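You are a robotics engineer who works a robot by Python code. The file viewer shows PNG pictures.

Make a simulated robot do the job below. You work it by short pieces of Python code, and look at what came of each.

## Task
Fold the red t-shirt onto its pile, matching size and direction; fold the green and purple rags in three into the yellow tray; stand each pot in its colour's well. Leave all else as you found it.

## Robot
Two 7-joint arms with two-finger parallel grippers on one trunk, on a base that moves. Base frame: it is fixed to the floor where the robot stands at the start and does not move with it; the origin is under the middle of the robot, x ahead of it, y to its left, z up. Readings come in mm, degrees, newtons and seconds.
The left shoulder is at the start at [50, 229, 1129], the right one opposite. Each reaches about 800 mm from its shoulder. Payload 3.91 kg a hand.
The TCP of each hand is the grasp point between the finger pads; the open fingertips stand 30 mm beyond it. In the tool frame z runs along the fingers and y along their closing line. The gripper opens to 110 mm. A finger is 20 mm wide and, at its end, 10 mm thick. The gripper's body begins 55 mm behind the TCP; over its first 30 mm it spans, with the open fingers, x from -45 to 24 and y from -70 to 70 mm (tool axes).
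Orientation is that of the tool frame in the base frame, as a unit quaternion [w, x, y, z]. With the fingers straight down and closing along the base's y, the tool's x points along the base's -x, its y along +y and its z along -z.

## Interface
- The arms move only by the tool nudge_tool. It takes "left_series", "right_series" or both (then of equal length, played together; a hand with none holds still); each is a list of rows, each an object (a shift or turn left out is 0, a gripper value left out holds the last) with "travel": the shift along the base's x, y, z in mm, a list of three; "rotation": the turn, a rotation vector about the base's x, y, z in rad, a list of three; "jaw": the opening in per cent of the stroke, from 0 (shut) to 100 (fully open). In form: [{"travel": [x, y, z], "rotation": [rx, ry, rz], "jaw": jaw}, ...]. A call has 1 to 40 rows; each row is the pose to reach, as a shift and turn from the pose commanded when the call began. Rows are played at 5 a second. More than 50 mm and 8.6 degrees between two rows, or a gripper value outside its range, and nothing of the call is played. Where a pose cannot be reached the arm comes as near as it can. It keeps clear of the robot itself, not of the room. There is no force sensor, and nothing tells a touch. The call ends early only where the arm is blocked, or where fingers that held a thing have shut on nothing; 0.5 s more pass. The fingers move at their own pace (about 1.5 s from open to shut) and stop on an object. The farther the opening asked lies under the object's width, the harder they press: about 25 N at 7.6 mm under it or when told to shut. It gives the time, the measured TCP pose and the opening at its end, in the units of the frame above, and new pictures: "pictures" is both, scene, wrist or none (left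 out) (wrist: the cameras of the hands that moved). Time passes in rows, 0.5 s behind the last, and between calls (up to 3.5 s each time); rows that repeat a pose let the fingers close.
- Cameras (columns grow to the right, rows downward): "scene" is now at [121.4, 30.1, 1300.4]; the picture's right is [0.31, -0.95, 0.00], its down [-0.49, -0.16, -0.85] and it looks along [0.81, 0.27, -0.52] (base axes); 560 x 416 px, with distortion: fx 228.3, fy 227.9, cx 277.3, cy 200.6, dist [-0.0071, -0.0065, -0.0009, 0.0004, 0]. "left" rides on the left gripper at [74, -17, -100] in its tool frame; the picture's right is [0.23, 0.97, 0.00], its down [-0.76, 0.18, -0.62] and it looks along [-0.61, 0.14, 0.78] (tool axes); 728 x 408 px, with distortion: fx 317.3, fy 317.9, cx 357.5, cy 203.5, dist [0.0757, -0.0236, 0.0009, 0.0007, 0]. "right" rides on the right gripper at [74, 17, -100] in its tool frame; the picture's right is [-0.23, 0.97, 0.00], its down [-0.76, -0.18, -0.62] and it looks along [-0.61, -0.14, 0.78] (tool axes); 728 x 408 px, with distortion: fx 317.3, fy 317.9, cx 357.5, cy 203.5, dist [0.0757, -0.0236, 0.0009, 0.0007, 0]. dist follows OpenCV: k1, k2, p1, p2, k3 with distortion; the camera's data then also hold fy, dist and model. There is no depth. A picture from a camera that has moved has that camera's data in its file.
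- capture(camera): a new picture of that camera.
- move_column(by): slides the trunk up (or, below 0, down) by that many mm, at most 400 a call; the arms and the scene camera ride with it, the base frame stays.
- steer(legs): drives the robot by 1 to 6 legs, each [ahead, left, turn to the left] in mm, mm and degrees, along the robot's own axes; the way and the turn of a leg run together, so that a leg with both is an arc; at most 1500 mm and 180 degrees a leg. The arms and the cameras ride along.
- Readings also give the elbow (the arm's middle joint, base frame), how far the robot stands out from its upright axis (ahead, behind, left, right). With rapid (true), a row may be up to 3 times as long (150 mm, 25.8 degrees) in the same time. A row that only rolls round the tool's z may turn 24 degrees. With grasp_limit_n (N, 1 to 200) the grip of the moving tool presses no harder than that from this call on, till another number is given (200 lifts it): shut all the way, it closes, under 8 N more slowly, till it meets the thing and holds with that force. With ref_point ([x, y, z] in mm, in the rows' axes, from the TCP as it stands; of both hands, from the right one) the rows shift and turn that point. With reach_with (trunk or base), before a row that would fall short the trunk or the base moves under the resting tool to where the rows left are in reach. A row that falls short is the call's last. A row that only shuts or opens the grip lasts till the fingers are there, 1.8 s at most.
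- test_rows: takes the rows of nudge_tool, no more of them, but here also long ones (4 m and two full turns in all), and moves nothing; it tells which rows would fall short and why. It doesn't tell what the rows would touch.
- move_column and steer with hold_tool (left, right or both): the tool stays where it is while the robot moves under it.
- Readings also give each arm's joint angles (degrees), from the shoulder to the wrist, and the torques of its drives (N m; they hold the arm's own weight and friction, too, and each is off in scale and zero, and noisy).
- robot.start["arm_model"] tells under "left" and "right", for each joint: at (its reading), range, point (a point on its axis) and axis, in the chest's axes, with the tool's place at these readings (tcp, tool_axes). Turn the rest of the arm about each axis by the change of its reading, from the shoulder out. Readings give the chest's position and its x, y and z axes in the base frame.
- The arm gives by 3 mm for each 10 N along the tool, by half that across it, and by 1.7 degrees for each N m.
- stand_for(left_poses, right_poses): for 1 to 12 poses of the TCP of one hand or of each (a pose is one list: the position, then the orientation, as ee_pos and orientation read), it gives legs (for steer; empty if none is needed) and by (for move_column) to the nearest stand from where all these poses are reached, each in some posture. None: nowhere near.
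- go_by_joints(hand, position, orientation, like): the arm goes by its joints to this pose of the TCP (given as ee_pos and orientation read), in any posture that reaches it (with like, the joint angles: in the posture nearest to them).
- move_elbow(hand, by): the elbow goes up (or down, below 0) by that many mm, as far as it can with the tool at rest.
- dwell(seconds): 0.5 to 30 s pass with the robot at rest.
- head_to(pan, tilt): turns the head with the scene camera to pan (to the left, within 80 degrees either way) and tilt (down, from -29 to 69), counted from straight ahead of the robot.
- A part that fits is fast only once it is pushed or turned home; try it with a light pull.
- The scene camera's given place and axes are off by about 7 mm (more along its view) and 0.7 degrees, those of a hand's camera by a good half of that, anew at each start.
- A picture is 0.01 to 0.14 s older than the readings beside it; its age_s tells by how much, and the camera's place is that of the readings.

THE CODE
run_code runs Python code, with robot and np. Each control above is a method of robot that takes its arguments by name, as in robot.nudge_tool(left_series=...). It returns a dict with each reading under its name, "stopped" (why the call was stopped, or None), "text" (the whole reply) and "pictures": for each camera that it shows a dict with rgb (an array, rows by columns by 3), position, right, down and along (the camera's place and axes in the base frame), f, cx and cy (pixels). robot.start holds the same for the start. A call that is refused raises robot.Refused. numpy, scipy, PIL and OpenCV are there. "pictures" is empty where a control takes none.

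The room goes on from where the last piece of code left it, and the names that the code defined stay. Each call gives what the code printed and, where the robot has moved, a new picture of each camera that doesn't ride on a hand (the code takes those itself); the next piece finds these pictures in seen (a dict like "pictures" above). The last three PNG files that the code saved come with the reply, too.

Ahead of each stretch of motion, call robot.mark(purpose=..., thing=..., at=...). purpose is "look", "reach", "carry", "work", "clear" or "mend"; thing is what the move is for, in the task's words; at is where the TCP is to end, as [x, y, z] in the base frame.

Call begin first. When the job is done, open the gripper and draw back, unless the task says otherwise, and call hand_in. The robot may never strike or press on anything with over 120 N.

Request:
begin()

```text
The code runs in /workdir/runs/start0.
time: 0.0
left_ee_pos: [204.9, 287.2, 1320.5]
left_orientation: [-0.003, -0.001, 1.0, 0.003]
left_width: 110.0
left_joint angles: [22.5, 143.1, 24.1, 101.7, -22.6, 114.9, -150.9]
left_joint torques: [1.38, 4.6, 2.63, -4.04, 0.04, -0.03, 0.04]
left_elbow: [-29.9, 407.9, 1370.1]
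right_ee_pos: [414.4, 5.0, 1296.1]
right_orientation: [0.001, 0.001, 1.0, 0.0]
right_width: 110.0
right_joint angles: [147.9, -1.4, -118.1, 54.2, 151.4, -106.1, 49.5]
right_joint torques: [11.88, 4.47, 1.99, -4.44, -0.04, 0.05, -0.09]
right_elbow: [223.1, -204.0, 1385.8]
trunk travel left (down, up): [-349.0, 154.0]
robot x, y, heading: [1.0, 4.8, -0.2]
stands out: [460.0, 300.0, 480.0, 300.0]
chest position: [0.1, 0.1, 1128.7]
chest axes: [[1.0, 0.0, 0.0], [0.0, 1.0, 0.0], [0.0, 0.0, 1.0]]
head pan, tilt: [18.1, 31.4]
at 0 s; pictures: scene
```

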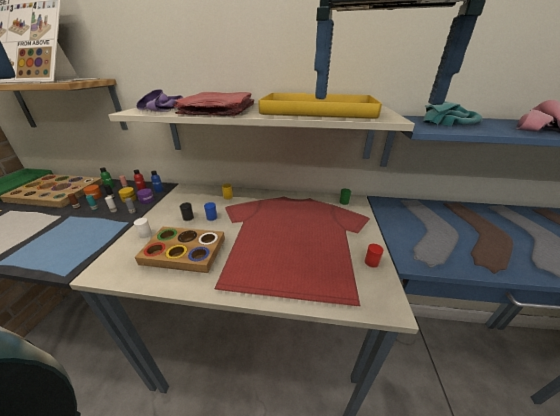

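```python
import json, os
from PIL import Image
print(robot.start.keys())
for k,v in robot.start.items():
    if k not in('pictures','text'): print(k, v)
p=robot.start['pictures']['scene']
print({k:v for k,v in p.items() if k!='rgb'})
def save(p,name,s=2,box=None):
    im=Image.fromarray(p['rgb'])
    if box: im=im.crop(box)
    im=im.resize((int(im.width*s),int(im.height*s)),Image.LANCZOS); im.save(name)
save(p,'s0.png',3)
for c in ['left','right']:
    r=robot.capture(camera=c); q=r['pictures'][c]; print({k:v for k,v in q.items() if k!='rgb'}); save(q,c+'0.png',2)
print([m for m in dir(robot) if not m.startswith('_')])
```

```text
dict_keys(['stopped', 'text', 'time', 'left_ee_pos', 'left_orientation', 'left_width', 'left_joint angles', 'left_joint torques', 'left_elbow', 'right_ee_pos', 'right_orientation', 'right_width', 'right_joint angles', 'right_joint torques', 'right_elbow', 'trunk travel left (down, up)', 'robot x, y, heading', 'stands out', 'chest position', 'chest axes', 'head pan, tilt', 'pictures', 'arm_model'])
stopped None
time 0.0
left_ee_pos [204.9, 287.2, 1320.5]
left_orientation [-0.003, -0.001, 1.0, 0.003]
left_width 110.0
left_joint angles [22.5, 143.1, 24.1, 101.7, -22.6, 114.9, -150.9]
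left_joint torques [1.38, 4.6, 2.63, -4.04, 0.04, -0.03, 0.04]
left_elbow [-29.9, 407.9, 1370.1]
right_ee_pos [414.4, 5.0, 1296.1]
right_orientation [0.001, 0.001, 1.0, 0.0]
right_width 110.0
right_joint angles [147.9, -1.4, -118.1, 54.2, 151.4, -106.1, 49.5]
right_joint torques [11.88, 4.47, 1.99, -4.44, -0.04, 0.05, -0.09]
right_elbow [223.1, -204.0, 1385.8]
trunk travel left (down, up) [-349.0, 154.0]
robot x, y, heading [1.0, 4.8, -0.2]
stands out [460.0, 300.0, 480.0, 300.0]
chest position [0.1, 0.1, 1128.7]
chest axes [[1.0, 0.0, 0.0], [0.0, 1.0, 0.0], [0.0, 0.0, 1.0]]
head pan, tilt [18.1, 31.4]
arm_model {'left': {'at': [22.45, 143.15, 24.14, 101.67, -22.65, 114.94, -150.87], 'range': [[-66.0, 170.0], [-23.0, 147.0], [-147.0, 147.0], [2.0, 144.0], [-164.0, 164.0], [-115.0, 115.0], [-172.0, 172.0]], 'point': [[50.0, 164.6, 0.0], [50.0, 229.0, 0.0], [21.6, 284.8, 68.8], [-29.8, 408.4, 240.7], [43.7, 376.4, 297.3], [206.1, 286.3, 381.7], [205.7, 286.6, 326.7]], 'axis': [[0.0, -1.0, 0.0], [0.9242, 0.0, 0.382], [0.3056, -0.5998, -0.7395], [0.587, 0.7302, -0.3496], [-0.796, 0.4418, -0.4138], [0.4849, 0.8746, 0.001], [0.0072, -0.0051, 1.0]], 'slides': [False, False, False, False, False, False, False], 'tcp': [204.7, 287.2, 191.7], 'tool_axes': [[-1.0, -0.0022, 0.0072], [-0.0022, 1.0, 0.0051], [-0.0072, 0.0051, -1.0]]}, 'right': {'at': [147.87, -1.37, -118.07, 54.19, 151.36, -106.12, 49.51], 'range': [[-66.0, 170.0], [-23.0, 147.0], [-147.0, 147.0], [2.0, 144.0], [-164.0, 164.0], [-115.0, 115.0], [-172.0, 172.0]], 'point': [[50.0, -164.6, 0.0], [50.0, -229.0, 0.0], [99.4, -226.8, 78.7], [222.6, -203.9, 257.1], [286.7, -143.9, 300.6], [414.2, 4.9, 357.3], [414.2, 4.9, 302.3]], 'axis': [[0.0, -1.0, 0.0], [0.8469, 0.0, -0.5318], [0.5316, 0.0239, 0.8466], [-0.7533, 0.4704, 0.4597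], [0.6251, 0.7294, 0.2779], [0.7591, -0.6509, 0.0009], [0.0009, -0.0003, -1.0]], 'slides': [False, False, False, False, False, False, False], 'tcp': [414.3, 4.9, 167.3], 'tool_axes': [[-1.0, 0.0021, -0.0009], [0.0021, 1.0, -0.0003], [0.0009, -0.0003, -1.0]]}}
{'position': array([ 121.4,   30.1, 1300.4]), 'right': array([ 0.3107, -0.9505,  0.    ]), 'down': array([-0.4949, -0.1618, -0.8537]), 'along': array([ 0.8115,  0.2652, -0.5207]), 'f': 228.3, 'cx': 277.3, 'cy': 200.6, 'fy': 227.9, 'dist': array([-0.0071, -0.0065, -0.0009,  0.0004,  0.    ]), 'model': 'radial', 'age_s': 0.132}
{'position': array([ 131.8,  269.7, 1422.2]), 'right': array([-0.2293,  0.9733,  0.0055]), 'down': array([0.7654, 0.1769, 0.6187]), 'along': array([ 0.6013,  0.1461, -0.7856]), 'f': 317.3, 'cx': 357.5, 'cy': 203.5, 'fy': 317.9, 'dist': array([ 0.0757, -0.0236,  0.0009,  0.0007,  0.    ]), 'model': 'radial', 'age_s': 0.13}
{'position': array([ 340.8,   22.2, 1396.3]), 'right': array([ 2.293e-01,  9.734e-01, -8.000e-04]), 'down': array([ 0.7603, -0.1786,  0.6245]), 'along': array([ 0.6078, -0.1438, -0.781 ]), 'f': 317.3, 'cx': 357.5, 'cy': 203.5, 'fy': 317.9, 'dist': array([ 0.0757, -0.0236,  0.0009,  0.0007,  0.    ]), 'model': 'radial', 'age_s': 0.115}
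['Refused', 'start']
at 0 s; pictures: s0.png, left0.png, right0.png
```

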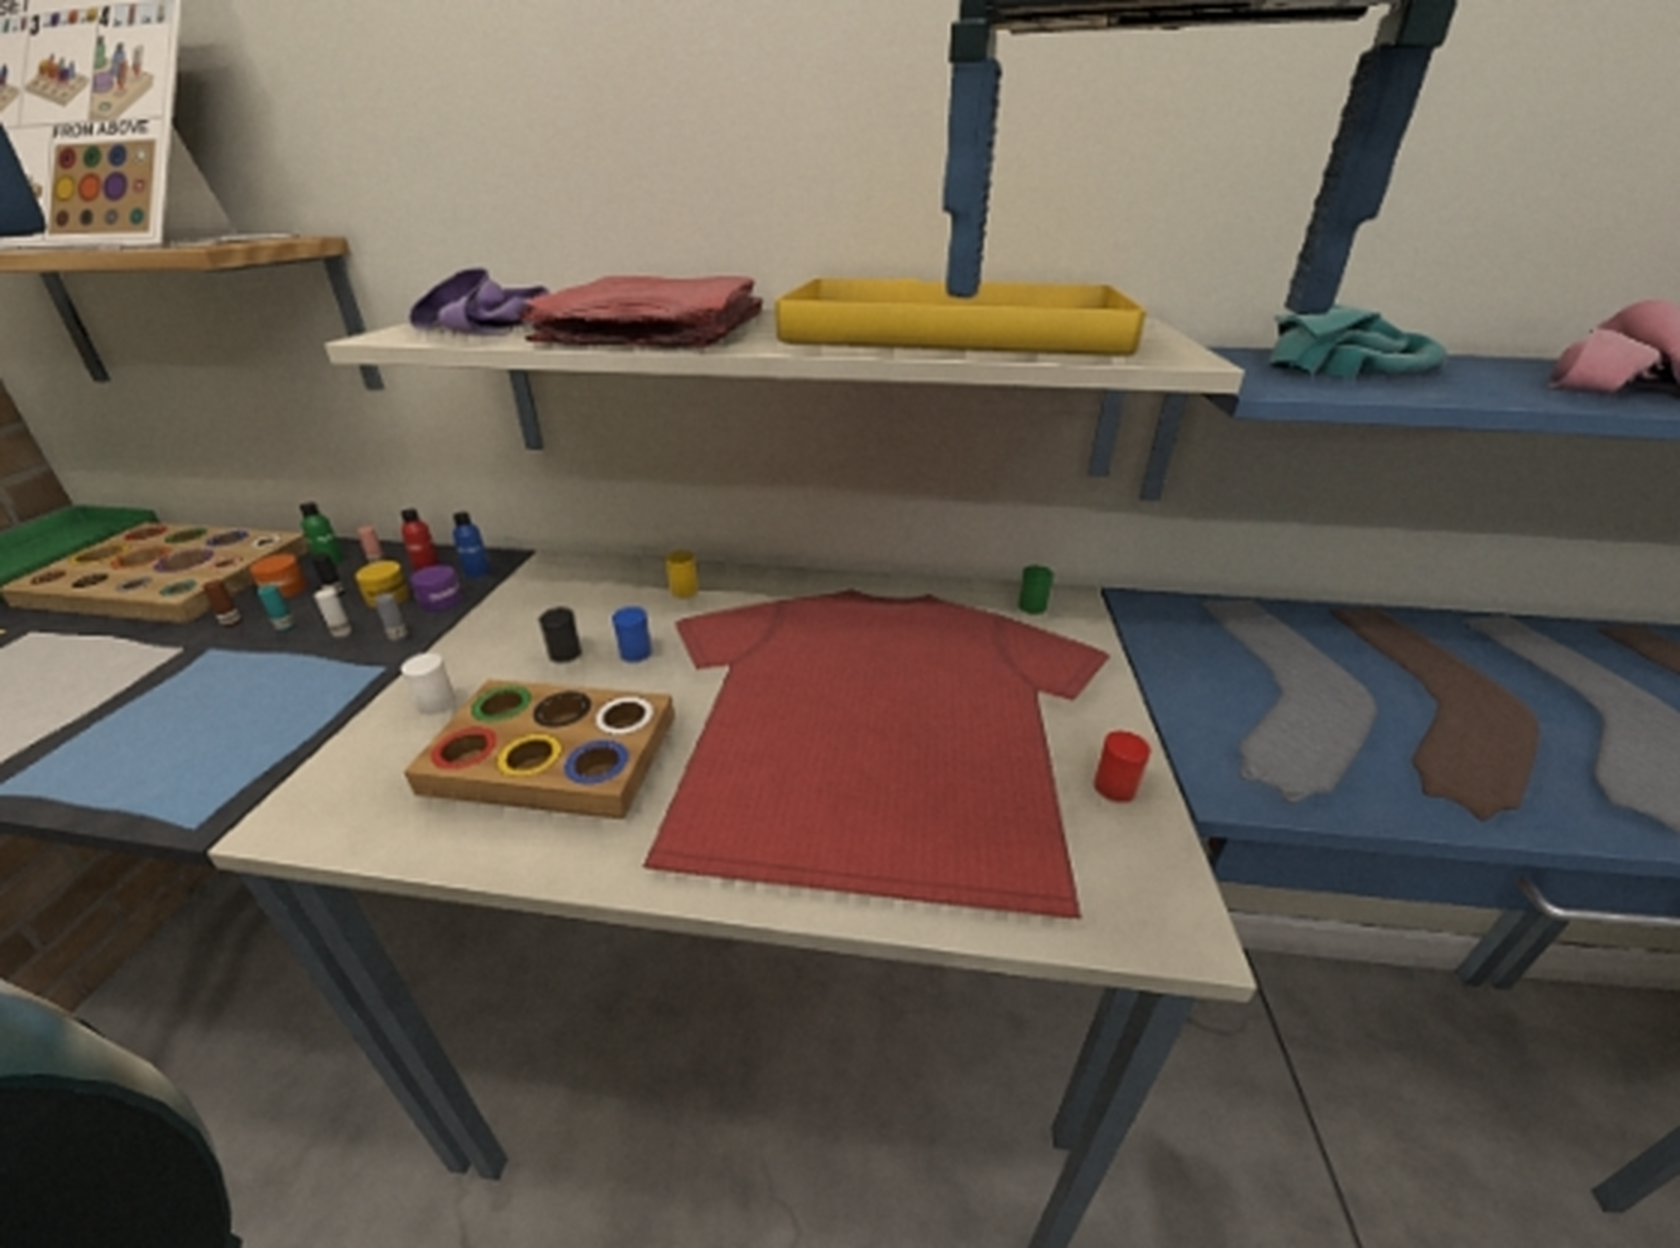

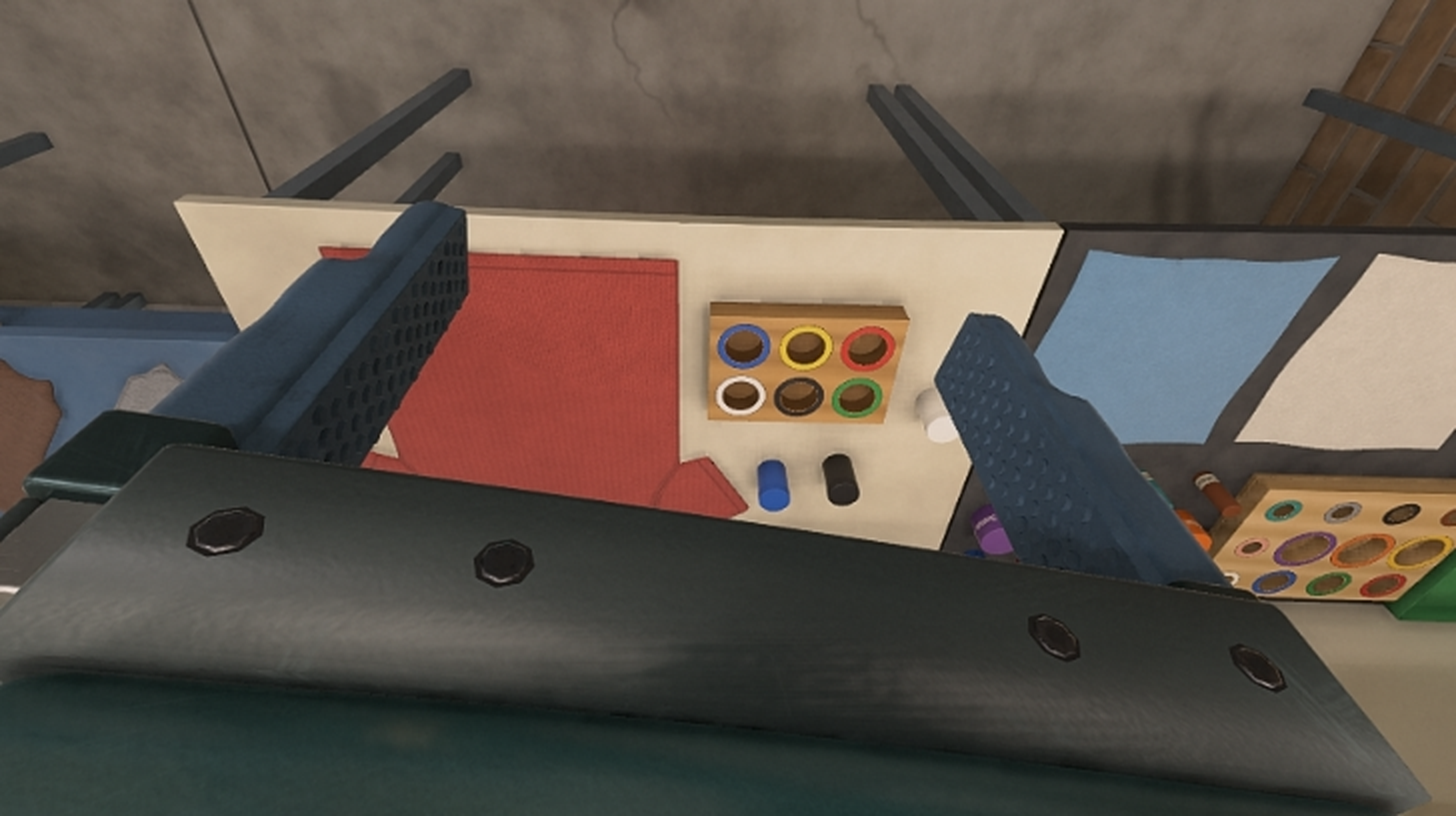

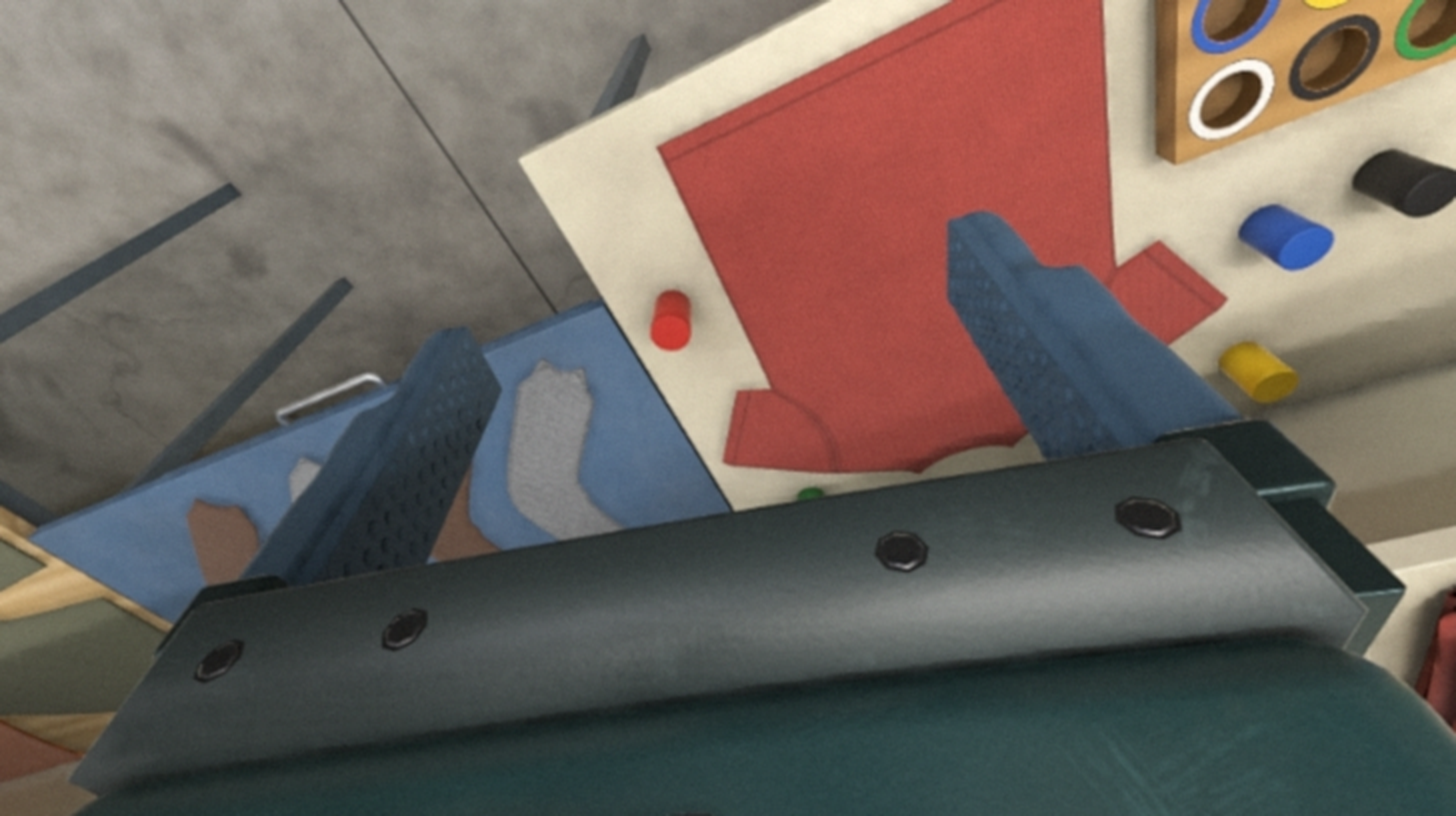

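```python
import cv2
from scipy.spatial.transform import Rotation as Rot
np.set_printoptions(precision=1,suppress=True,linewidth=160)
def Kof(p): return np.array([[p['f'],0,p['cx']],[0,p['fy'],p['cy']],[0,0,1.]])
def Rof(p):
    M=np.array([p['right'],p['down'],p['along']],float); U,_,V=np.linalg.svd(M); return U@V
def ray(p,uv,s=1,off=(0,0)):
    u=(np.array(uv,float)+0.5)/s-0.5+np.array(off)
    n=cv2.undistortPoints(u.reshape(1,1,2),Kof(p),np.array(p['dist'],float)).ravel()
    d=Rof(p).T@np.array([n[0],n[1],1]); return np.array(p['position'],float),d/np.linalg.norm(d)
def onz(p,uv,z,s=1,off=(0,0)):
    o,d=ray(p,uv,s,off); return o+d*(z-o[2])/d[2]
def tri(*rs):
    A=np.zeros((3,3));b=np.zeros(3)
    for o,d in rs:
        M=np.eye(3)-np.outer(d,d);A+=M;b+=M@o
    X=np.linalg.solve(A,b)
    return X,[round(float(np.linalg.norm(np.cross(X-o,d))),1) for o,d in rs]
def proj(p,X):
    X=np.atleast_2d(np.array(X,float)); Y=(X-p['position'])@Rof(p).T
    return cv2.projectPoints(Y.reshape(-1,1,3),np.zeros(3),np.zeros(3),Kof(p),np.array(p['dist'],float))[0].reshape(-1,2)
def cap(c): return robot.capture(camera=c)['pictures'][c]
S0=robot.start['pictures']['scene'];L0=cap('left');R0=cap('right')
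print('tab FR',tri(ray(S0,(1253,990),3),ray(L0,(175,203),2),ray(R0,(520,159),2)))
print('tab FL',tri(ray(S0,(213,852),3),ray(L0,(1062,230),2)))
print('hem R',tri(ray(S0,(1080,917),3),ray(L0,(320,248),2),ray(R0,(659,147),2)))
print('hem L',tri(ray(S0,(645,865),3),ray(L0,(678,261),2)))
print('sleeve L top',tri(ray(S0,(677,624),3),ray(L0,(747,510),2),ray(R0,(1227,299),2)))
print('sleeve L bot',tri(ray(S0,(696,668),3),ray(L0,(711,458),2),ray(R0,(1160,241),2)))
print('sleeve R top',tri(ray(S0,(1108,656),3),ray(R0,(724,463),2)))
print('white well',tri(ray(S0,(624,714),3),ray(L0,(741,397),2),ray(R0,(1232,99),2)))
print('black well',tri(ray(S0,(563,708),3),ray(L0,(798,397),2),ray(R0,(1335,57),2)))
print('blue top',tri(ray(S0,(630,614),3),ray(L0,(774,499),2),ray(R0,(1306,249),2)))
print('red top',tri(ray(S0,(1126,744),3),ray(R0,(671,334),2)))
```

```text
tab FR (array([ 489.5, -189.8,  785.1]), [7.4, 2.2, 9.4])
tab FL (array([315.8, 669.3, 804.2]), [8.3, 8.3])
hem R (array([505.7, -61.4, 790.5]), [6.7, 3.1, 8.5])
hem L (array([427.8, 300.5, 806.6]), [4.5, 4.5])
sleeve L top (array([803.9, 476.8, 779.1]), [6.1, 3.3, 6.4])
sleeve L bot (array([716.8, 400.5, 779.9]), [9.1, 5.7, 9.1])
sleeve R top (array([906.8, -91.7, 787.8]), [8.5, 8.5])
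white well (array([574.2, 405.1, 821.4]), [8.0, 4.8, 8.2])
black well (array([559.7, 471.1, 822.6]), [8.5, 6.0, 7.6])
blue top (array([717. , 485.9, 841.6]), [9.5, 7.6, 7.4])
red top (array([659.2, -90.4, 856.3]), [8.3, 8.3])
at 0 s; pictures: none, as the robot has not moved
```

```python
robot.mark(purpose="look",thing="green rag",at=[414,5,1296])
r=robot.head_to(pan=-35,tilt=22); S1=r['pictures']['scene']; save(S1,'s1.png',3)
save(S0,'s0z.png',7,(120,70,280,135))
```

```text
at 2 s; pictures: scene, s1.png, s0z.png
```

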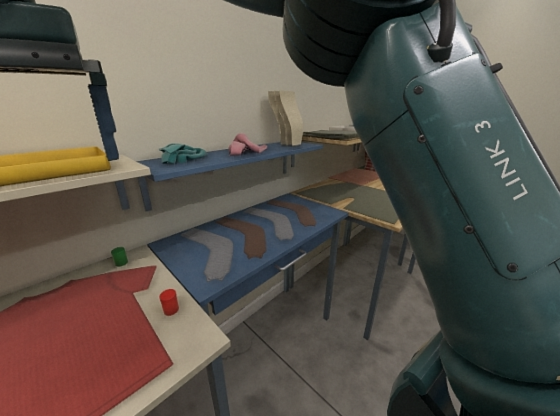

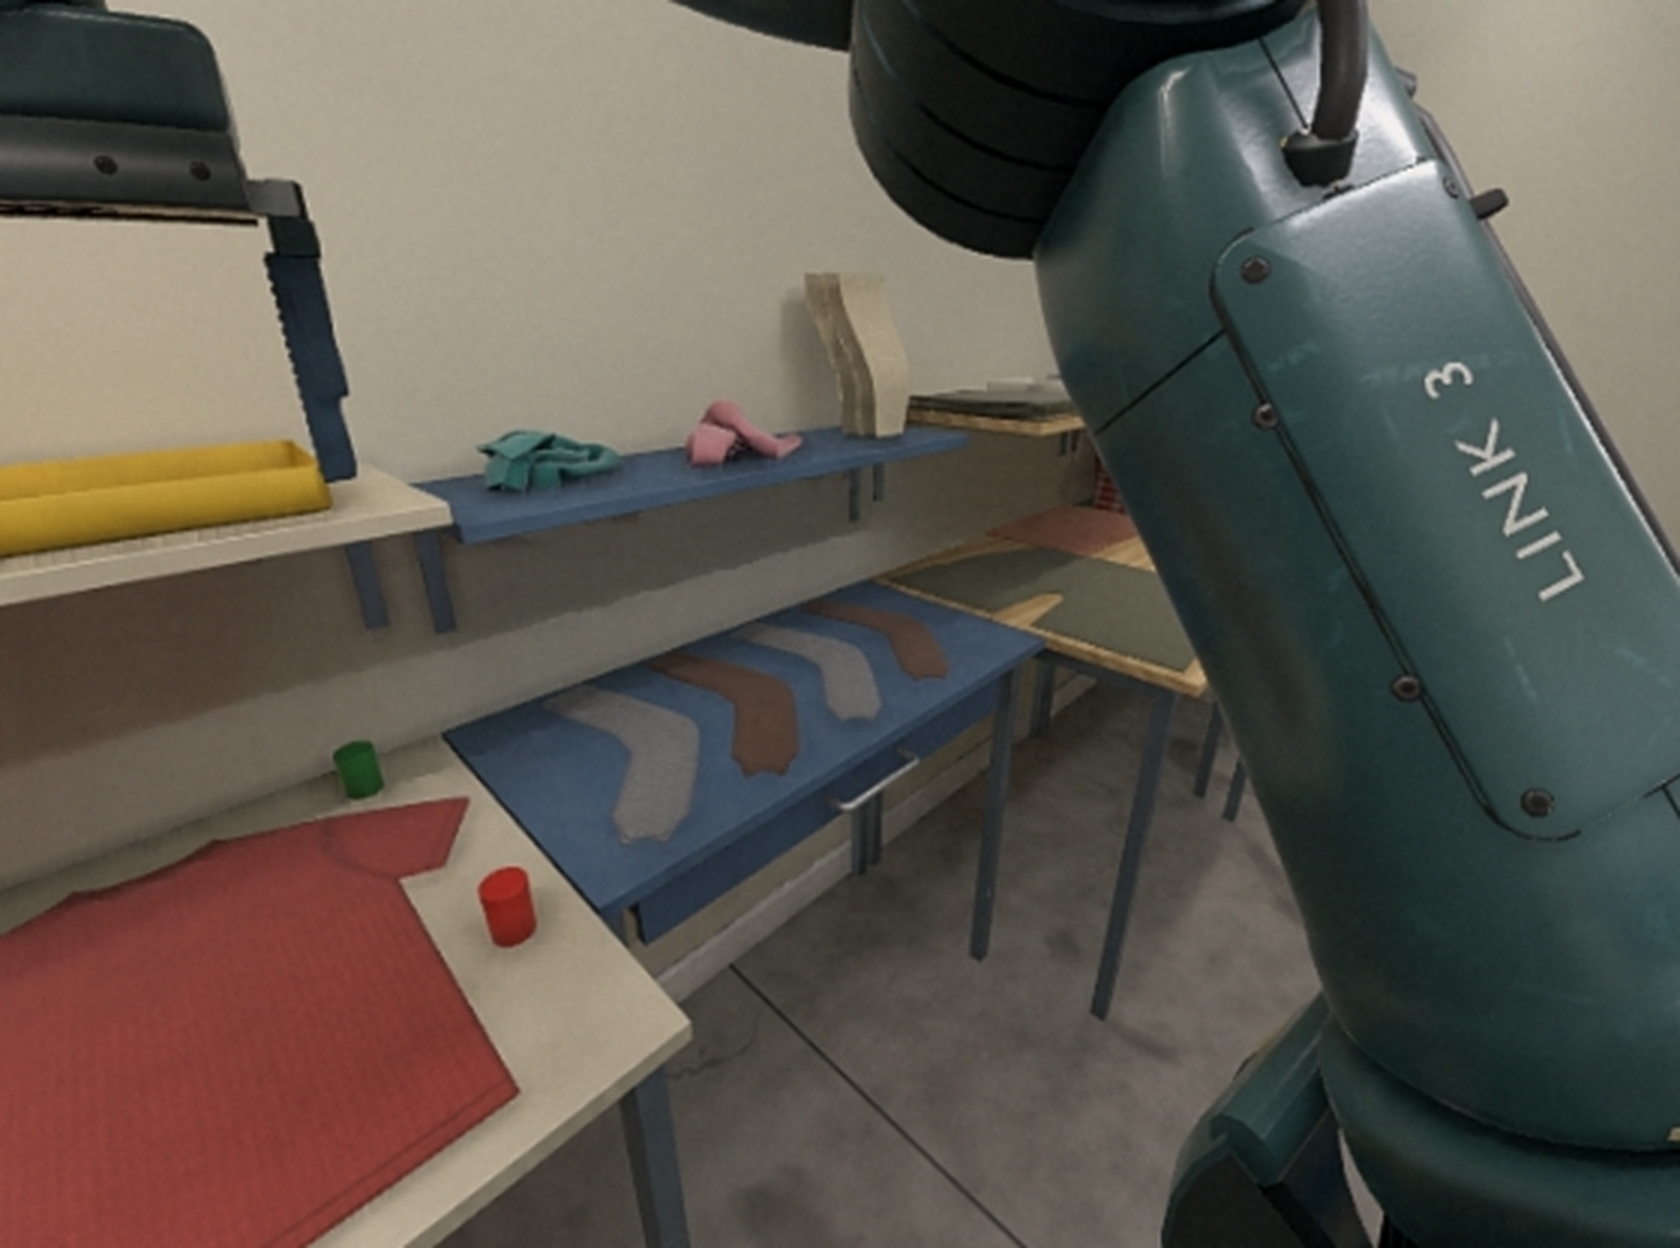

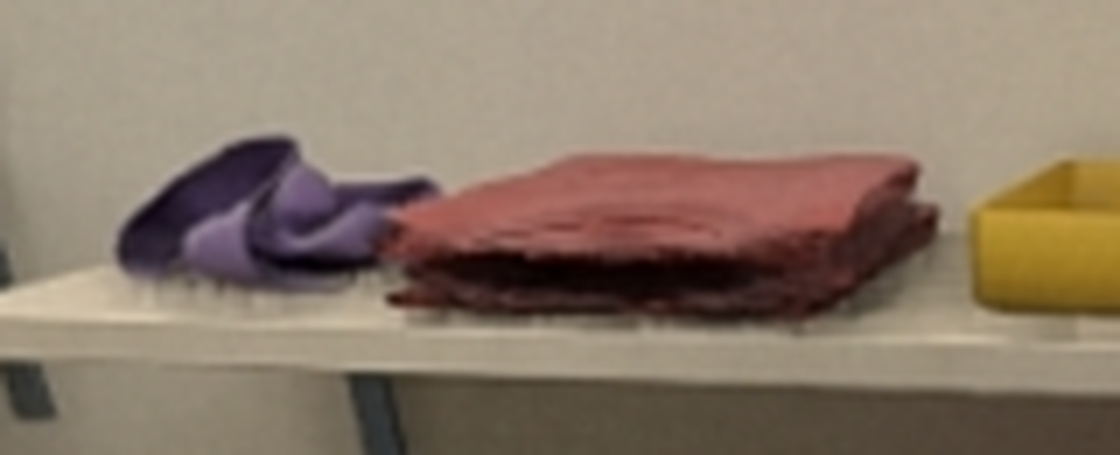

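```python
robot.mark(purpose="look",thing="rags and pile",at=[414,5,1296])
r=robot.head_to(pan=48,tilt=22); S2=r['pictures']['scene']; save(S2,'s2.png',3)
```

```text
at 4 s; pictures: scene, s2.png
```

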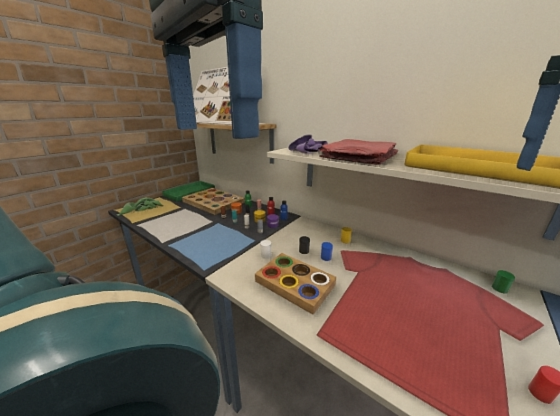

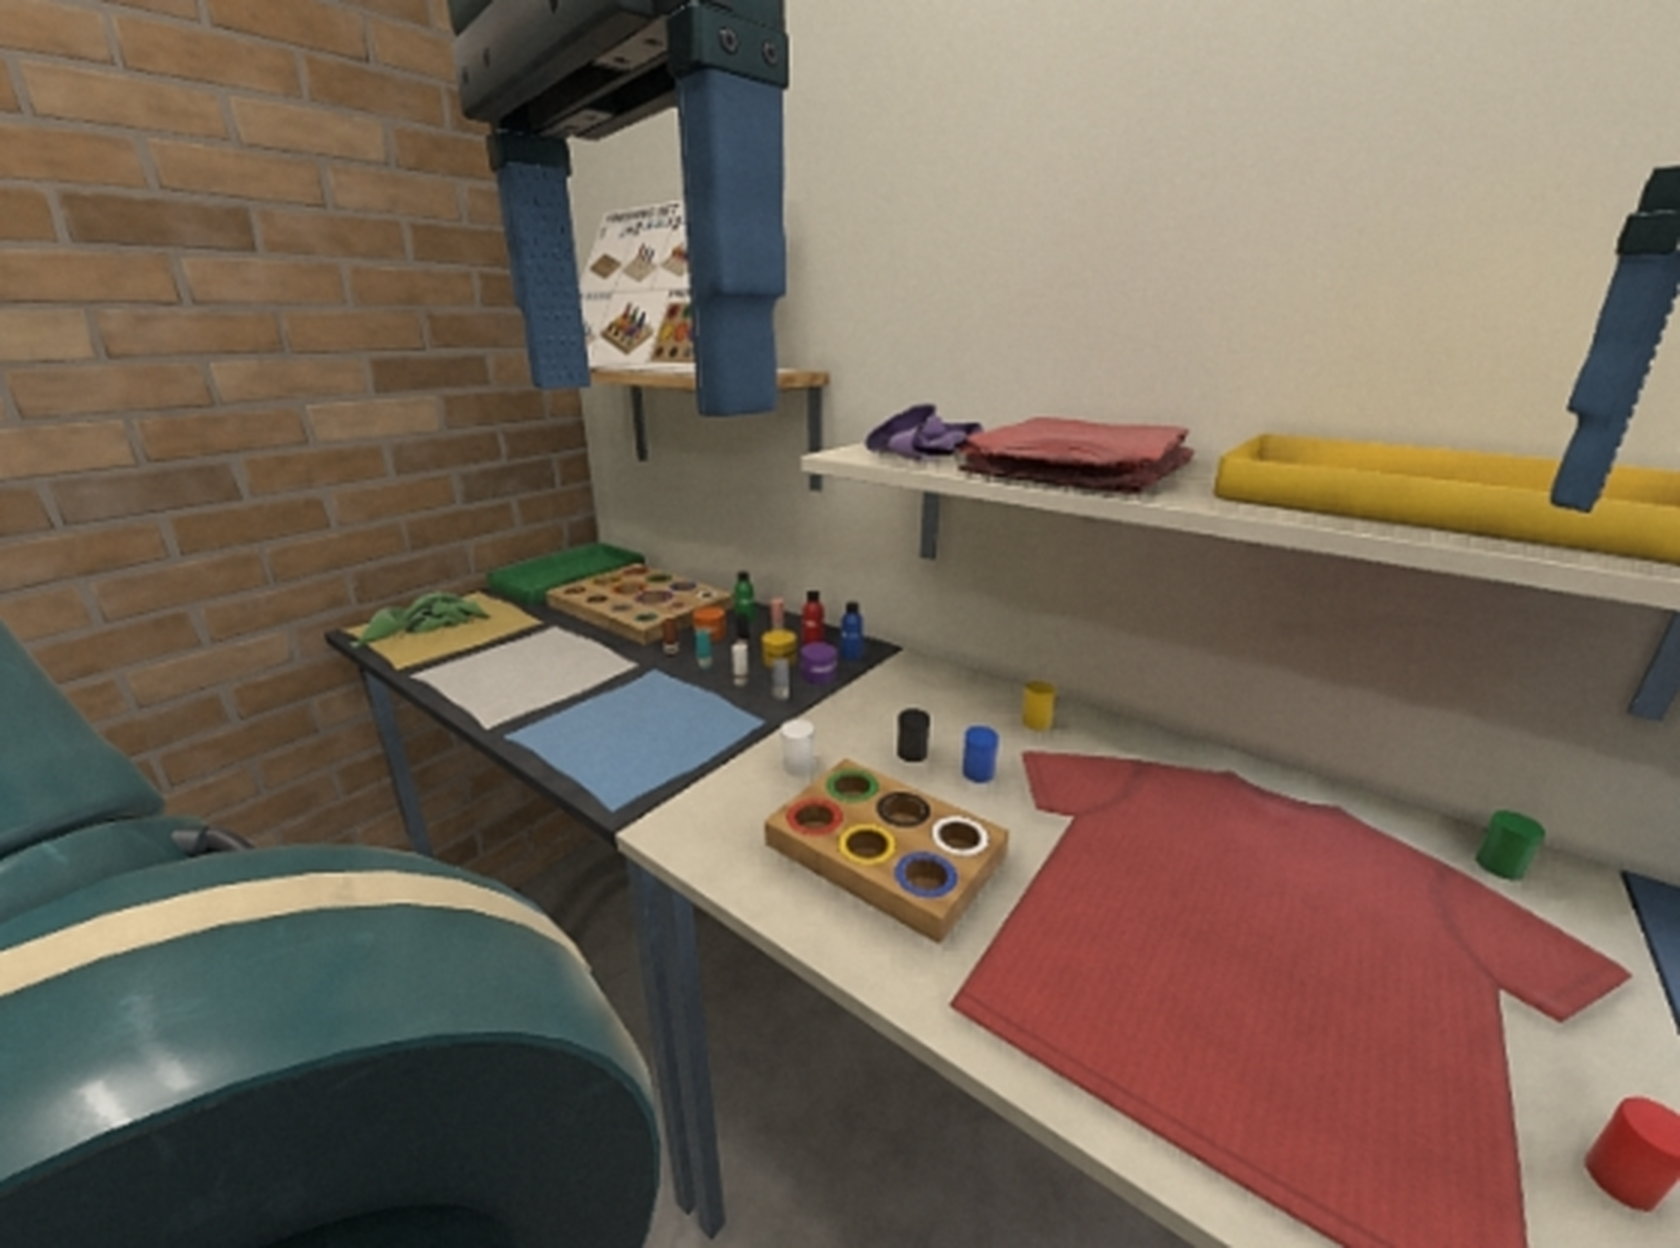

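```python
save(S2,'a.png',9,(100,170,240,245))
zt=787
pts={'FR':(1253,990),'FL':(213,852),'BR':(1102,590),'BL':(535,550),'hemL':(645,865),'hemR':(1080,917),'pitL':(729,666),'pitR':(1038,690),'slLb':(696,668),'slLt':(677,624),'slRb':(1075,700),'slRt':(1108,656),'neckL':(850,590),'neckR':(932,596),'shL':(783,601),'shR':(1000,619)}
W={k:onz(S0,v,zt,3) for k,v in pts.items()}
d=W['FL']-W['FR'];th=np.arctan2(-d[0],d[1]);print(np.degrees(th),np.linalg.norm(d))
U=np.array([np.cos(th),np.sin(th),0]);V=np.array([-np.sin(th),np.cos(th),0])
for k,x in W.items(): print(k,x,np.array([(x-W['FR'])@U,(x-W['FR'])@V]))
print('robot',-W['FR']@U,-W['FR']@V)
# shelf
for z in (1080,1100,1120,1140):
    print(z,[ (lambda x:np.array([(x-W['FR'])@U,(x-W['FR'])@V]))(onz(S0,q,z,3)) for q in [(328,343),(1243,369),(1155,317),(405,322)]])
```

```text
10.174350919502801 886.6585389507392
FR [ 488.  -181.2  787. ] [0. 0.]
FL [331.4 691.5 787. ] [ -0.  886.7]
BR [1080.3  -77.2  787. ] [601.3  -2.3]
BL [927.7 811.2 787. ] [608.1 899.1]
hemL [445.2 311.  787. ] [ 44.8 492. ]
hemR [511.7 -56.1 787. ] [ 45.4 119. ]
pitL [736.6 367.9 787. ] [341.6 496.5]
pitR [807.3  -2.7 787. ] [345.8 119.3]
slLb [719.9 405.1 787. ] [331.9 536.1]
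slLt [801.9 477.3 787. ] [425.3 592.7]
slRb [801.5 -45.1 787. ] [332.6  78.5]
slRt [906.2 -83.2 787. ] [428.9  22.6]
neckL [964.2 278.8 787. ] [549.9 368.7]
neckR [984.7 159.7 787. ] [549.1 247.8]
shL [903.8 361.7 787. ] [505.2 460.9]
shR [952.3  58.  787. ] [499.3 153.4]
robot -448.3362570540676 264.54633214889475
1080 [array([ 743.5, 1273.1]), array([ 744.9, -165. ]), array([1198.4, -158.4]), array([ 947.8, 1280.2])]
1100 [array([ 646.7, 1182.3]), array([ 647.9, -125.2]), array([1060.3, -119.3]), array([ 832.4, 1188.8])]
1120 [array([ 549.9, 1091.5]), array([551. , -85.5]), array([922.2, -80.1]), array([ 717.1, 1097.3])]
1140 [array([ 453. , 1000.8]), array([454. , -45.8]), array([784.1, -41. ]), array([ 601.7, 1005.9])]
at 4 s; pictures: a.png
```

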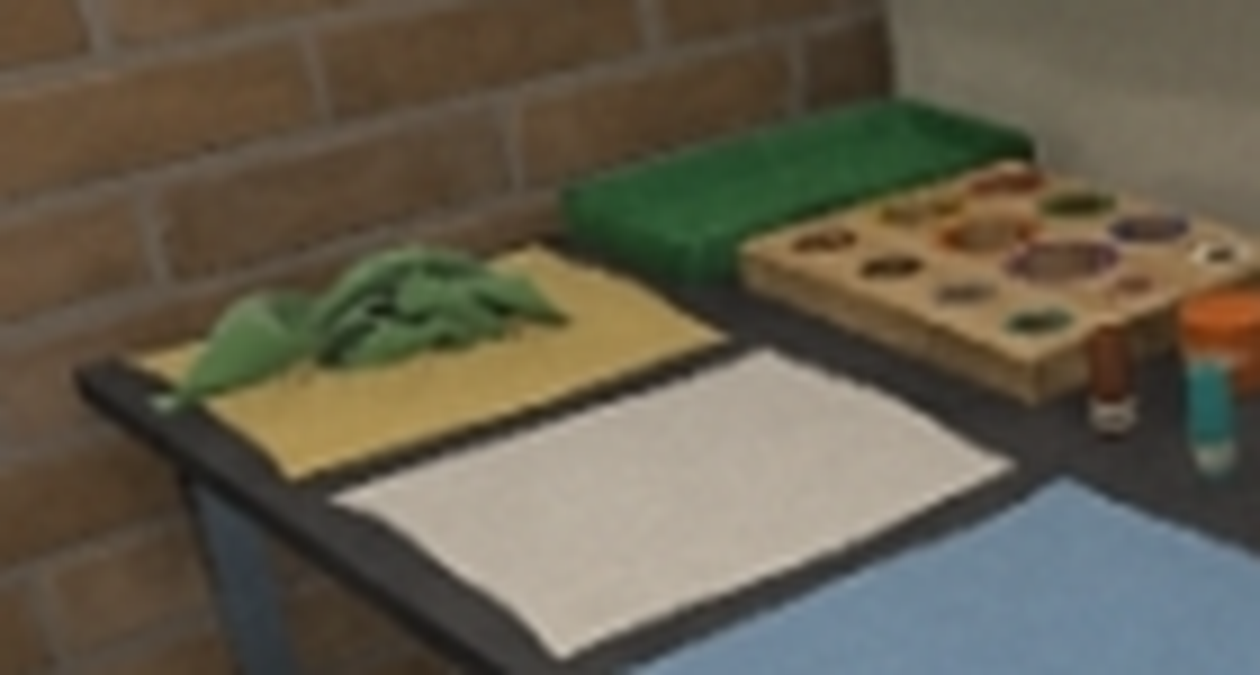

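```python
robot.mark(purpose="look",thing="room between base and table",at=[414,5,1296])
r=robot.head_to(pan=0,tilt=66); S3=r['pictures']['scene']; save(S3,'s3.png',2.5)
print({k:v for k,v in S3.items() if k!='rgb'})
print(r['text'])
```

```text
{'position': array([  92.1,   -0. , 1250.7]), 'right': array([ 0., -1.,  0.]), 'down': array([-0.9, -0. , -0.4]), 'along': array([ 0.4,  0. , -0.9]), 'f': 228.3, 'cx': 277.3, 'cy': 200.6, 'fy': 227.9, 'dist': array([-0., -0., -0.,  0.,  0.]), 'model': 'radial', 'age_s': 0.135}
time: 5.2
left_ee_pos: [204.9, 287.2, 1320.5]
left_orientation: [-0.003, -0.001, 1.0, 0.003]
left_width: 110.0
left_joint angles: [22.5, 143.1, 24.1, 101.7, -22.6, 114.9, -150.9]
left_joint torques: [1.49, 4.62, 2.66, -3.96, -0.01, -0.04, 0.06]
left_elbow: [-29.9, 407.9, 1370.1]
right_ee_pos: [414.4, 5.0, 1296.2]
right_orientation: [0.001, 0.001, 1.0, 0.0]
right_width: 110.0
right_joint angles: [147.9, -1.4, -118.1, 54.2, 151.4, -106.1, 49.5]
right_joint torques: [11.79, 4.27, 2.08, -4.36, -0.04, 0.05, -0.11]
right_elbow: [223.1, -204.0, 1385.8]
trunk travel left (down, up): [-349.0, 154.0]
robot x, y, heading: [1.0, 4.8, -0.2]
stands out: [460.0, 300.0, 480.0, 300.0]
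chest position: [0.1, 0.1, 1128.7]
chest axes: [[1.0, 0.0, 0.0], [0.0, 1.0, 0.0], [0.0, 0.0, 1.0]]
head pan, tilt: [0.1, 66.0]
at 5 s; pictures: scene, s3.png
```

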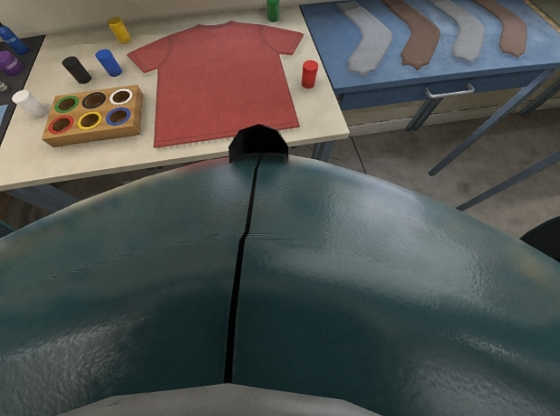

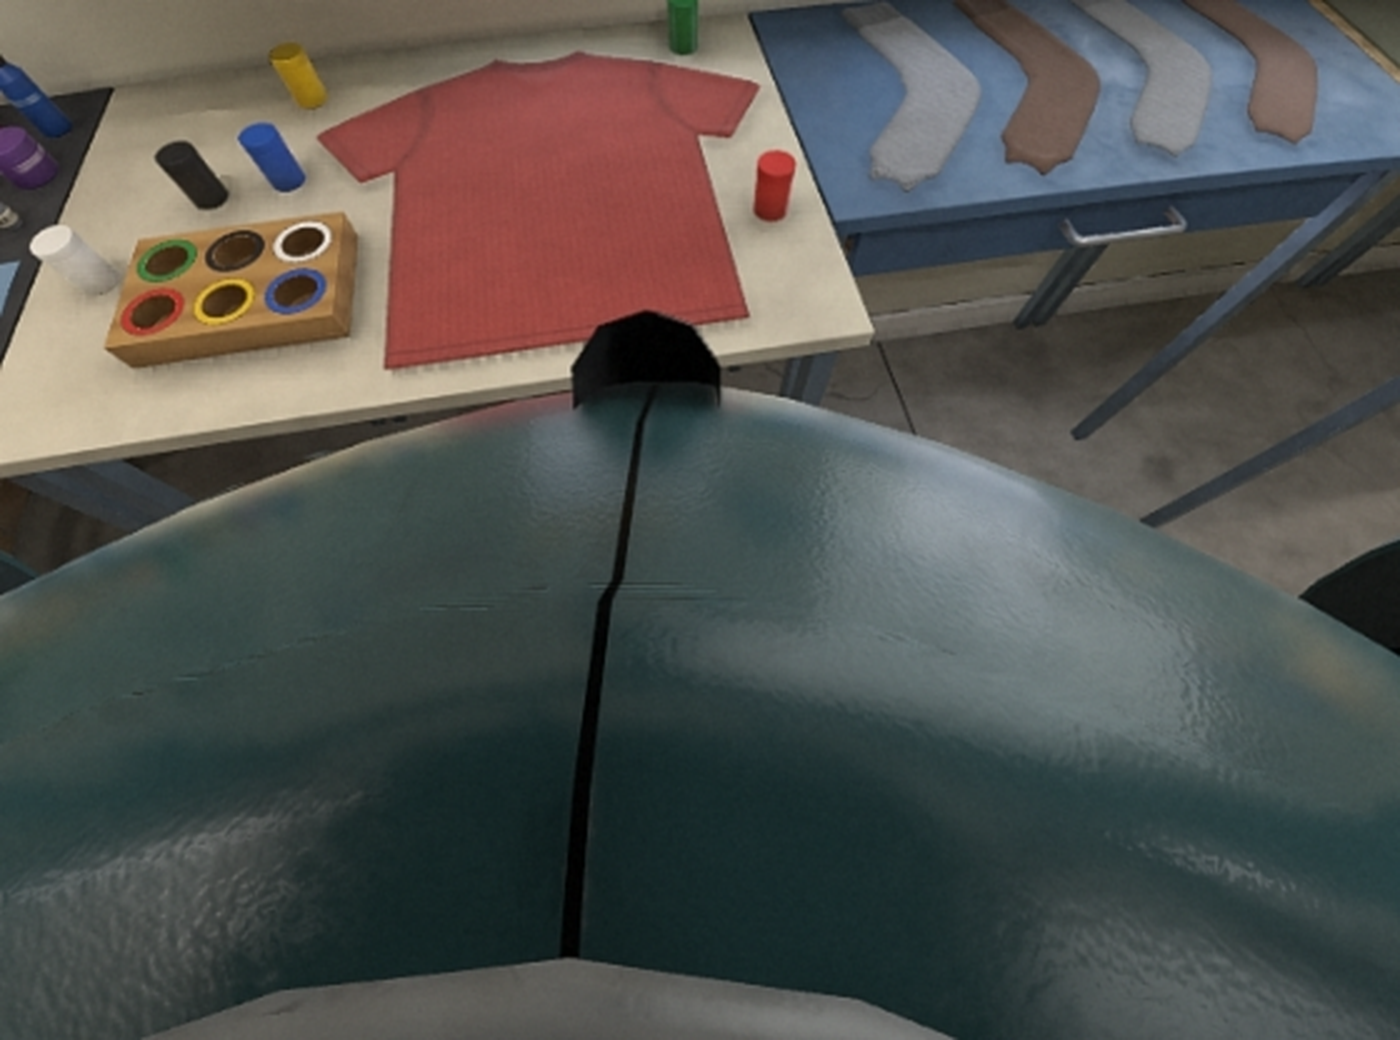

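```python
from scipy.optimize import least_squares
AM=robot.start['arm_model']
def fk(h,q):
    m=AM[h];R=np.eye(3);t=np.zeros(3);P=[]
    for i in range(7):
        p=np.array(m['point'][i]);a=np.array(m['axis'][i]);a=a/np.linalg.norm(a)
        P.append(R@p+t)
        Ri=Rot.from_rotvec(a*np.radians(q[i]-m['at'][i])).as_matrix()
        t=R@(p-Ri@p)+t;R=R@Ri
    return R@np.array(m['tcp'])+t,R@np.array(m['tool_axes']).T,P
def ik(h,pos,Rt,q0,w=0.02,el=None):
    rg=np.array(AM[h]['range'])
    def f(q):
        p,R,P=fk(h,q)
        e=[p-pos,200*Rot.from_matrix(R@Rt.T).as_rotvec(),w*(q-q0)]
        if el is not None: e.append([0.05*(P[3][2]-el)])
        return np.concatenate(e)
    s=least_squares(f,np.clip(q0,rg[:,0]+1,rg[:,1]-1),bounds=(rg[:,0],rg[:,1]))
    return s.x,np.linalg.norm(s.fun[:6])
RD=np.diag([-1.,1,-1])
def Rx(a): return Rot.from_euler('x',a,degrees=True).as_matrix()
def Ry(a): return Rot.from_euler('y',a,degrees=True).as_matrix()
def Rz(a): return Rot.from_euler('z',a,degrees=True).as_matrix()
def ori(yaw=0,fwd=0,side=0):
    # fingers down, turned by yaw; then fingertips lean forward (+u) by fwd and to the left (+v) by side
    return Rx(side)@Ry(-fwd)@Rz(yaw)@RD
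for h in('left','right'):
    p,R,P=fk(h,np.zeros(7));print(h,p,R,np.array(P))
    s=1 if h=='left' else -1
    for yaw in(0,90,-90,180):
        for q0 in ([20,40,0,80,0,0,0],):
            q,e=ik(h,np.array([400,s*200,-300]),ori(yaw),np.array(q0,float));print(yaw,q,round(e,1),fk(h,q)[2][3])
FR=W['FR'].copy();FR[2]=0
def T(x): x=np.array(x,float)-FR;return np.array([x@U,x@V,x[2]])
print('leg',T(onz(L0,(463,75),0,2)),T(onz(L0,(878,90),0,2)),T(onz(L0,(903,90),0,2)),T(onz(L0,(452,157),0,2)))
for nm,q,z in [('pFL',(527,340),1163),('pFR',(712,347),1163),('pBR',(762,312),1163),('trayFL',(779,343),1163),('trayFR',(1137,354),1163),('trayBLtop',(817,279),1205),('trayBRtop',(1108,286),1205)]:
    print(nm,T(onz(S0,q,z,3)))
```

```text
left [  50.   228.9 -800.1] [[-1. -0.  0.]
 [-0.  1.  0.]
 [-0. -0. -1.]] [[  50.   164.6    0. ]
 [  50.   229.     0. ]
 [  50.   229.   -93. ]
 [  70.   229.  -310. ]
 [  50.   229.  -406. ]
 [  50.   229.  -610. ]
 [  50.   228.9 -665. ]]
0 [  29.2   32.8  -33.9  113.5   47.2 -115.    45.4] 0.0 [ 194.7  387.6 -224.5]
90 [  29.2   32.8  -33.9  113.5   47.2 -115.   135.4] 0.0 [ 194.6  387.7 -224.5]
-90 [  36.    39.5  -43.8  113.5   55.  -108.1  -38.6] 0.0 [ 207.3  415.7 -192.1]
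180 [  49.9   47.2  -62.2  113.5 -115.4   96.8   58.2] 0.0 [ 227.   444.4 -137. ]
right [  50.2 -228.8 -799.9] [[-1. -0.  0.]
 [-0.  1.  0.]
 [-0.  0. -1.]] [[  50.  -164.6    0. ]
 [  50.  -229.     0. ]
 [  50.  -229.   -92.9]
 [  70.1 -229.  -310. ]
 [  50.1 -228.9 -406. ]
 [  50.2 -228.9 -609.9]
 [  50.2 -228.9 -664.9]]
0 [  29.3   32.8  -33.9  113.5   47.2 -115.    45.4] 0.0 [ 194.9 -387.6 -224.4]
90 [  36.    39.5  -43.8  113.5   55.  -108.1  -38.5] 0.0 [ 207.4 -415.6 -192.2]
-90 [  29.3   32.8  -33.9  113.5   47.2 -115.   135.4] 0.0 [ 194.9 -387.6 -224.4]
180 [  49.9   47.2  -62.2  113.5 -115.4   96.8   58.2] 0.0 [ 227.1 -444.4 -137. ]
leg [36. 30.  0.] [ 16.6 858.6   0. ] [ 14.7 908.7   0. ] [194.8 -25.1   0. ]
pFL [ 380.1  694.7 1163. ]
pFR [ 369.3  491.1 1163. ]
pBR [ 593.7  491.8 1163. ]
trayFL [ 398.3  428.9 1163. ]
trayFR [ 394.1   78.3 1163. ]
trayBLtop [ 569.5  416.4 1205. ]
trayBRtop [ 550.9   82.9 1205. ]
at 5 s; pictures: none, as the robot has not moved
```

```python
def quat(R):
    x,y,z,w=Rot.from_matrix(R).as_quat();return [float(w),float(x),float(y),float(z)]
def rmat(q): return Rot.from_quat([q[1],q[2],q[3],q[0]]).as_matrix()
st={}
def upd(r):
    global st
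    st={k:v for k,v in r.items() if k!='pictures'}
    return r
def brief(r=None):
    r=r or st
    print('t',r['time'],'stopped',r['stopped'],'base',r['robot x, y, heading'],'chest',r['chest position'],'out',r['stands out'])
    for h in('left','right'):
        print(' ',h,'T',T(r[h+'_ee_pos']),'w',r[h+'_width'],'q',np.array(r[h+'_joint angles']),'el',T(r[h+'_elbow']),'tq',np.array(r[h+'_joint torques']))
pos=np.array([290,40,980.]);Rt=ori(180)
q,e=ik('right',pos-[0,0,1128.7],Rt,np.array([30,45,-50,110,60,-100,-135.]));print(q,e,fk('right',q)[2][3])
robot.mark(purpose="reach",thing="red t-shirt hem",at=pos.tolist())
r=upd(robot.go_by_joints(hand='right',position=pos.tolist(),orientation=quat(Rt),like=q.tolist()));brief()
R1=cap('right');save(R1,'a.png',2)
```

```text
[  73.2    3.1  -68.8  114.7   82.2 -115.   -73.3] 0.016397360302898328 [ 349.4 -227.1  -82.9]
t 8.2 stopped None base [1.0, 4.8, -0.2] chest [0.1, 0.1, 1128.9] out [410.0, 300.0, 480.0, 300.0]
  left T [-195.9  511.  1320.6] w 110.0 q [  22.4  143.2   24.1  101.7  -22.6  114.9 -150.9] el [-405.7  671.3 1370.1] tq [ 2.2  4.2  2.5 -3.7 -0.1 -0.1  0.1]
  right T [-156.3  252.5  980. ] w 110.0 q [  73.4    3.3  -69.   114.9   82.2 -114.6  -73.2] el [-144.1  -21.6 1046.9] tq [11.8 -1.1  5.1  1.1 -0.1  0.1 -0.1]
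at 8 s; pictures: scene, a.png
```

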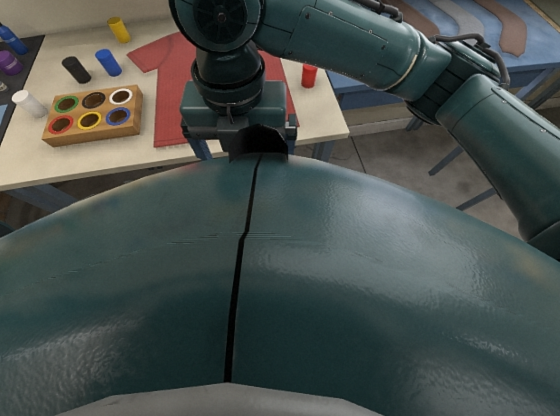

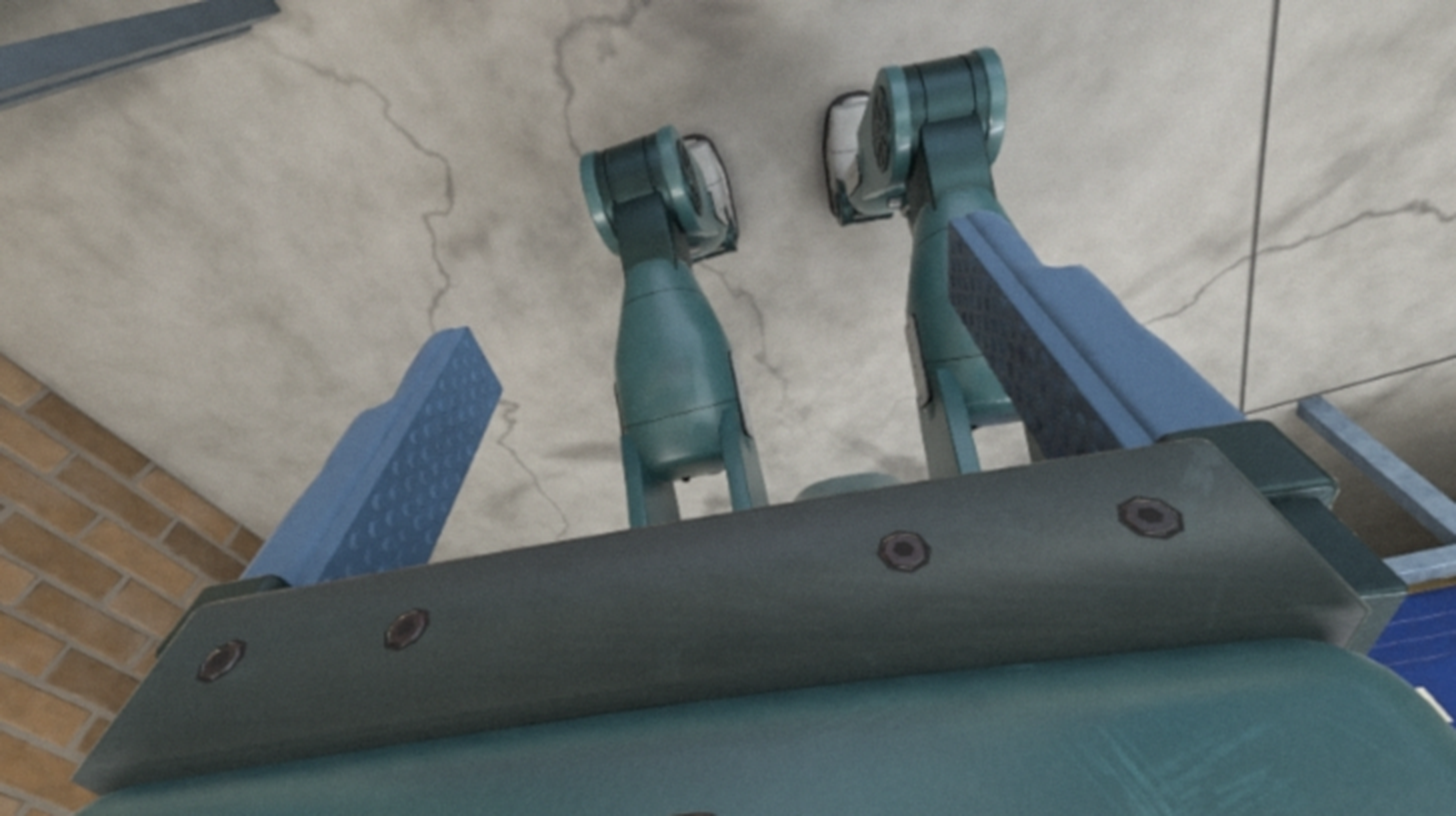

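```python
def B(p): return FR+p[0]*U+p[1]*V+np.array([0,0,p[2]])
def leg_to(u,v,hd=0):
    x,y,a=st['robot x, y, heading'];tgt=B([u,v,0]);a=np.radians(a)
    dth=np.degrees(th)+hd-np.degrees(a);d=tgt[:2]-[x,y]
    # arc: chord is along the mean heading
    t=np.radians(dth);k=1 if abs(t)<1e-6 else (t/2)/np.sin(t/2)
    am=a+t/2
    return [float(k*(d[0]*np.cos(am)+d[1]*np.sin(am))),float(k*(-d[0]*np.sin(am)+d[1]*np.cos(am))),float(dth)]
robot.mark(purpose="reach",thing="red t-shirt",at=B([70,360,980]).tolist())
upd(robot.head_to(pan=0,tilt=33))
lg=leg_to(-225,320);print(lg)
r=upd(robot.steer(legs=[lg]));brief();S4=r['pictures']['scene'];save(S4,'a.png',3)
x,y,a=st['robot x, y, heading'];print(T([x,y,0]))
R2=cap('right');save(R2,'b.png',2)
```

```text
[216.28992091818034, 70.82013184917686, 10.3743509195028]
t 11.6 stopped None base [203.1, 93.3, 9.9] chest [204.7, 92.2, 1128.8] out [410.0, 300.0, 480.0, 300.0]
  left T [ -25.2  605.9 1320.5] w 110.0 q [  22.5  143.1   24.1  101.7  -22.6  114.9 -150.9] el [-259.6  727.5 1370.2] tq [ 1.2  4.9  2.7 -4.   0.   0.   0. ]
  right T [ 59.3 358.1 979.9] w 110.0 q [  73.4    3.3  -69.1  114.9   82.2 -114.6  -73.2] el [ 119.    89.6 1046.9] tq [12.3 -1.1  4.9  1.2 -0.   0.1 -0.1]
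[-231.9  320.5    0. ]
at 12 s; pictures: scene, a.png, b.png
```

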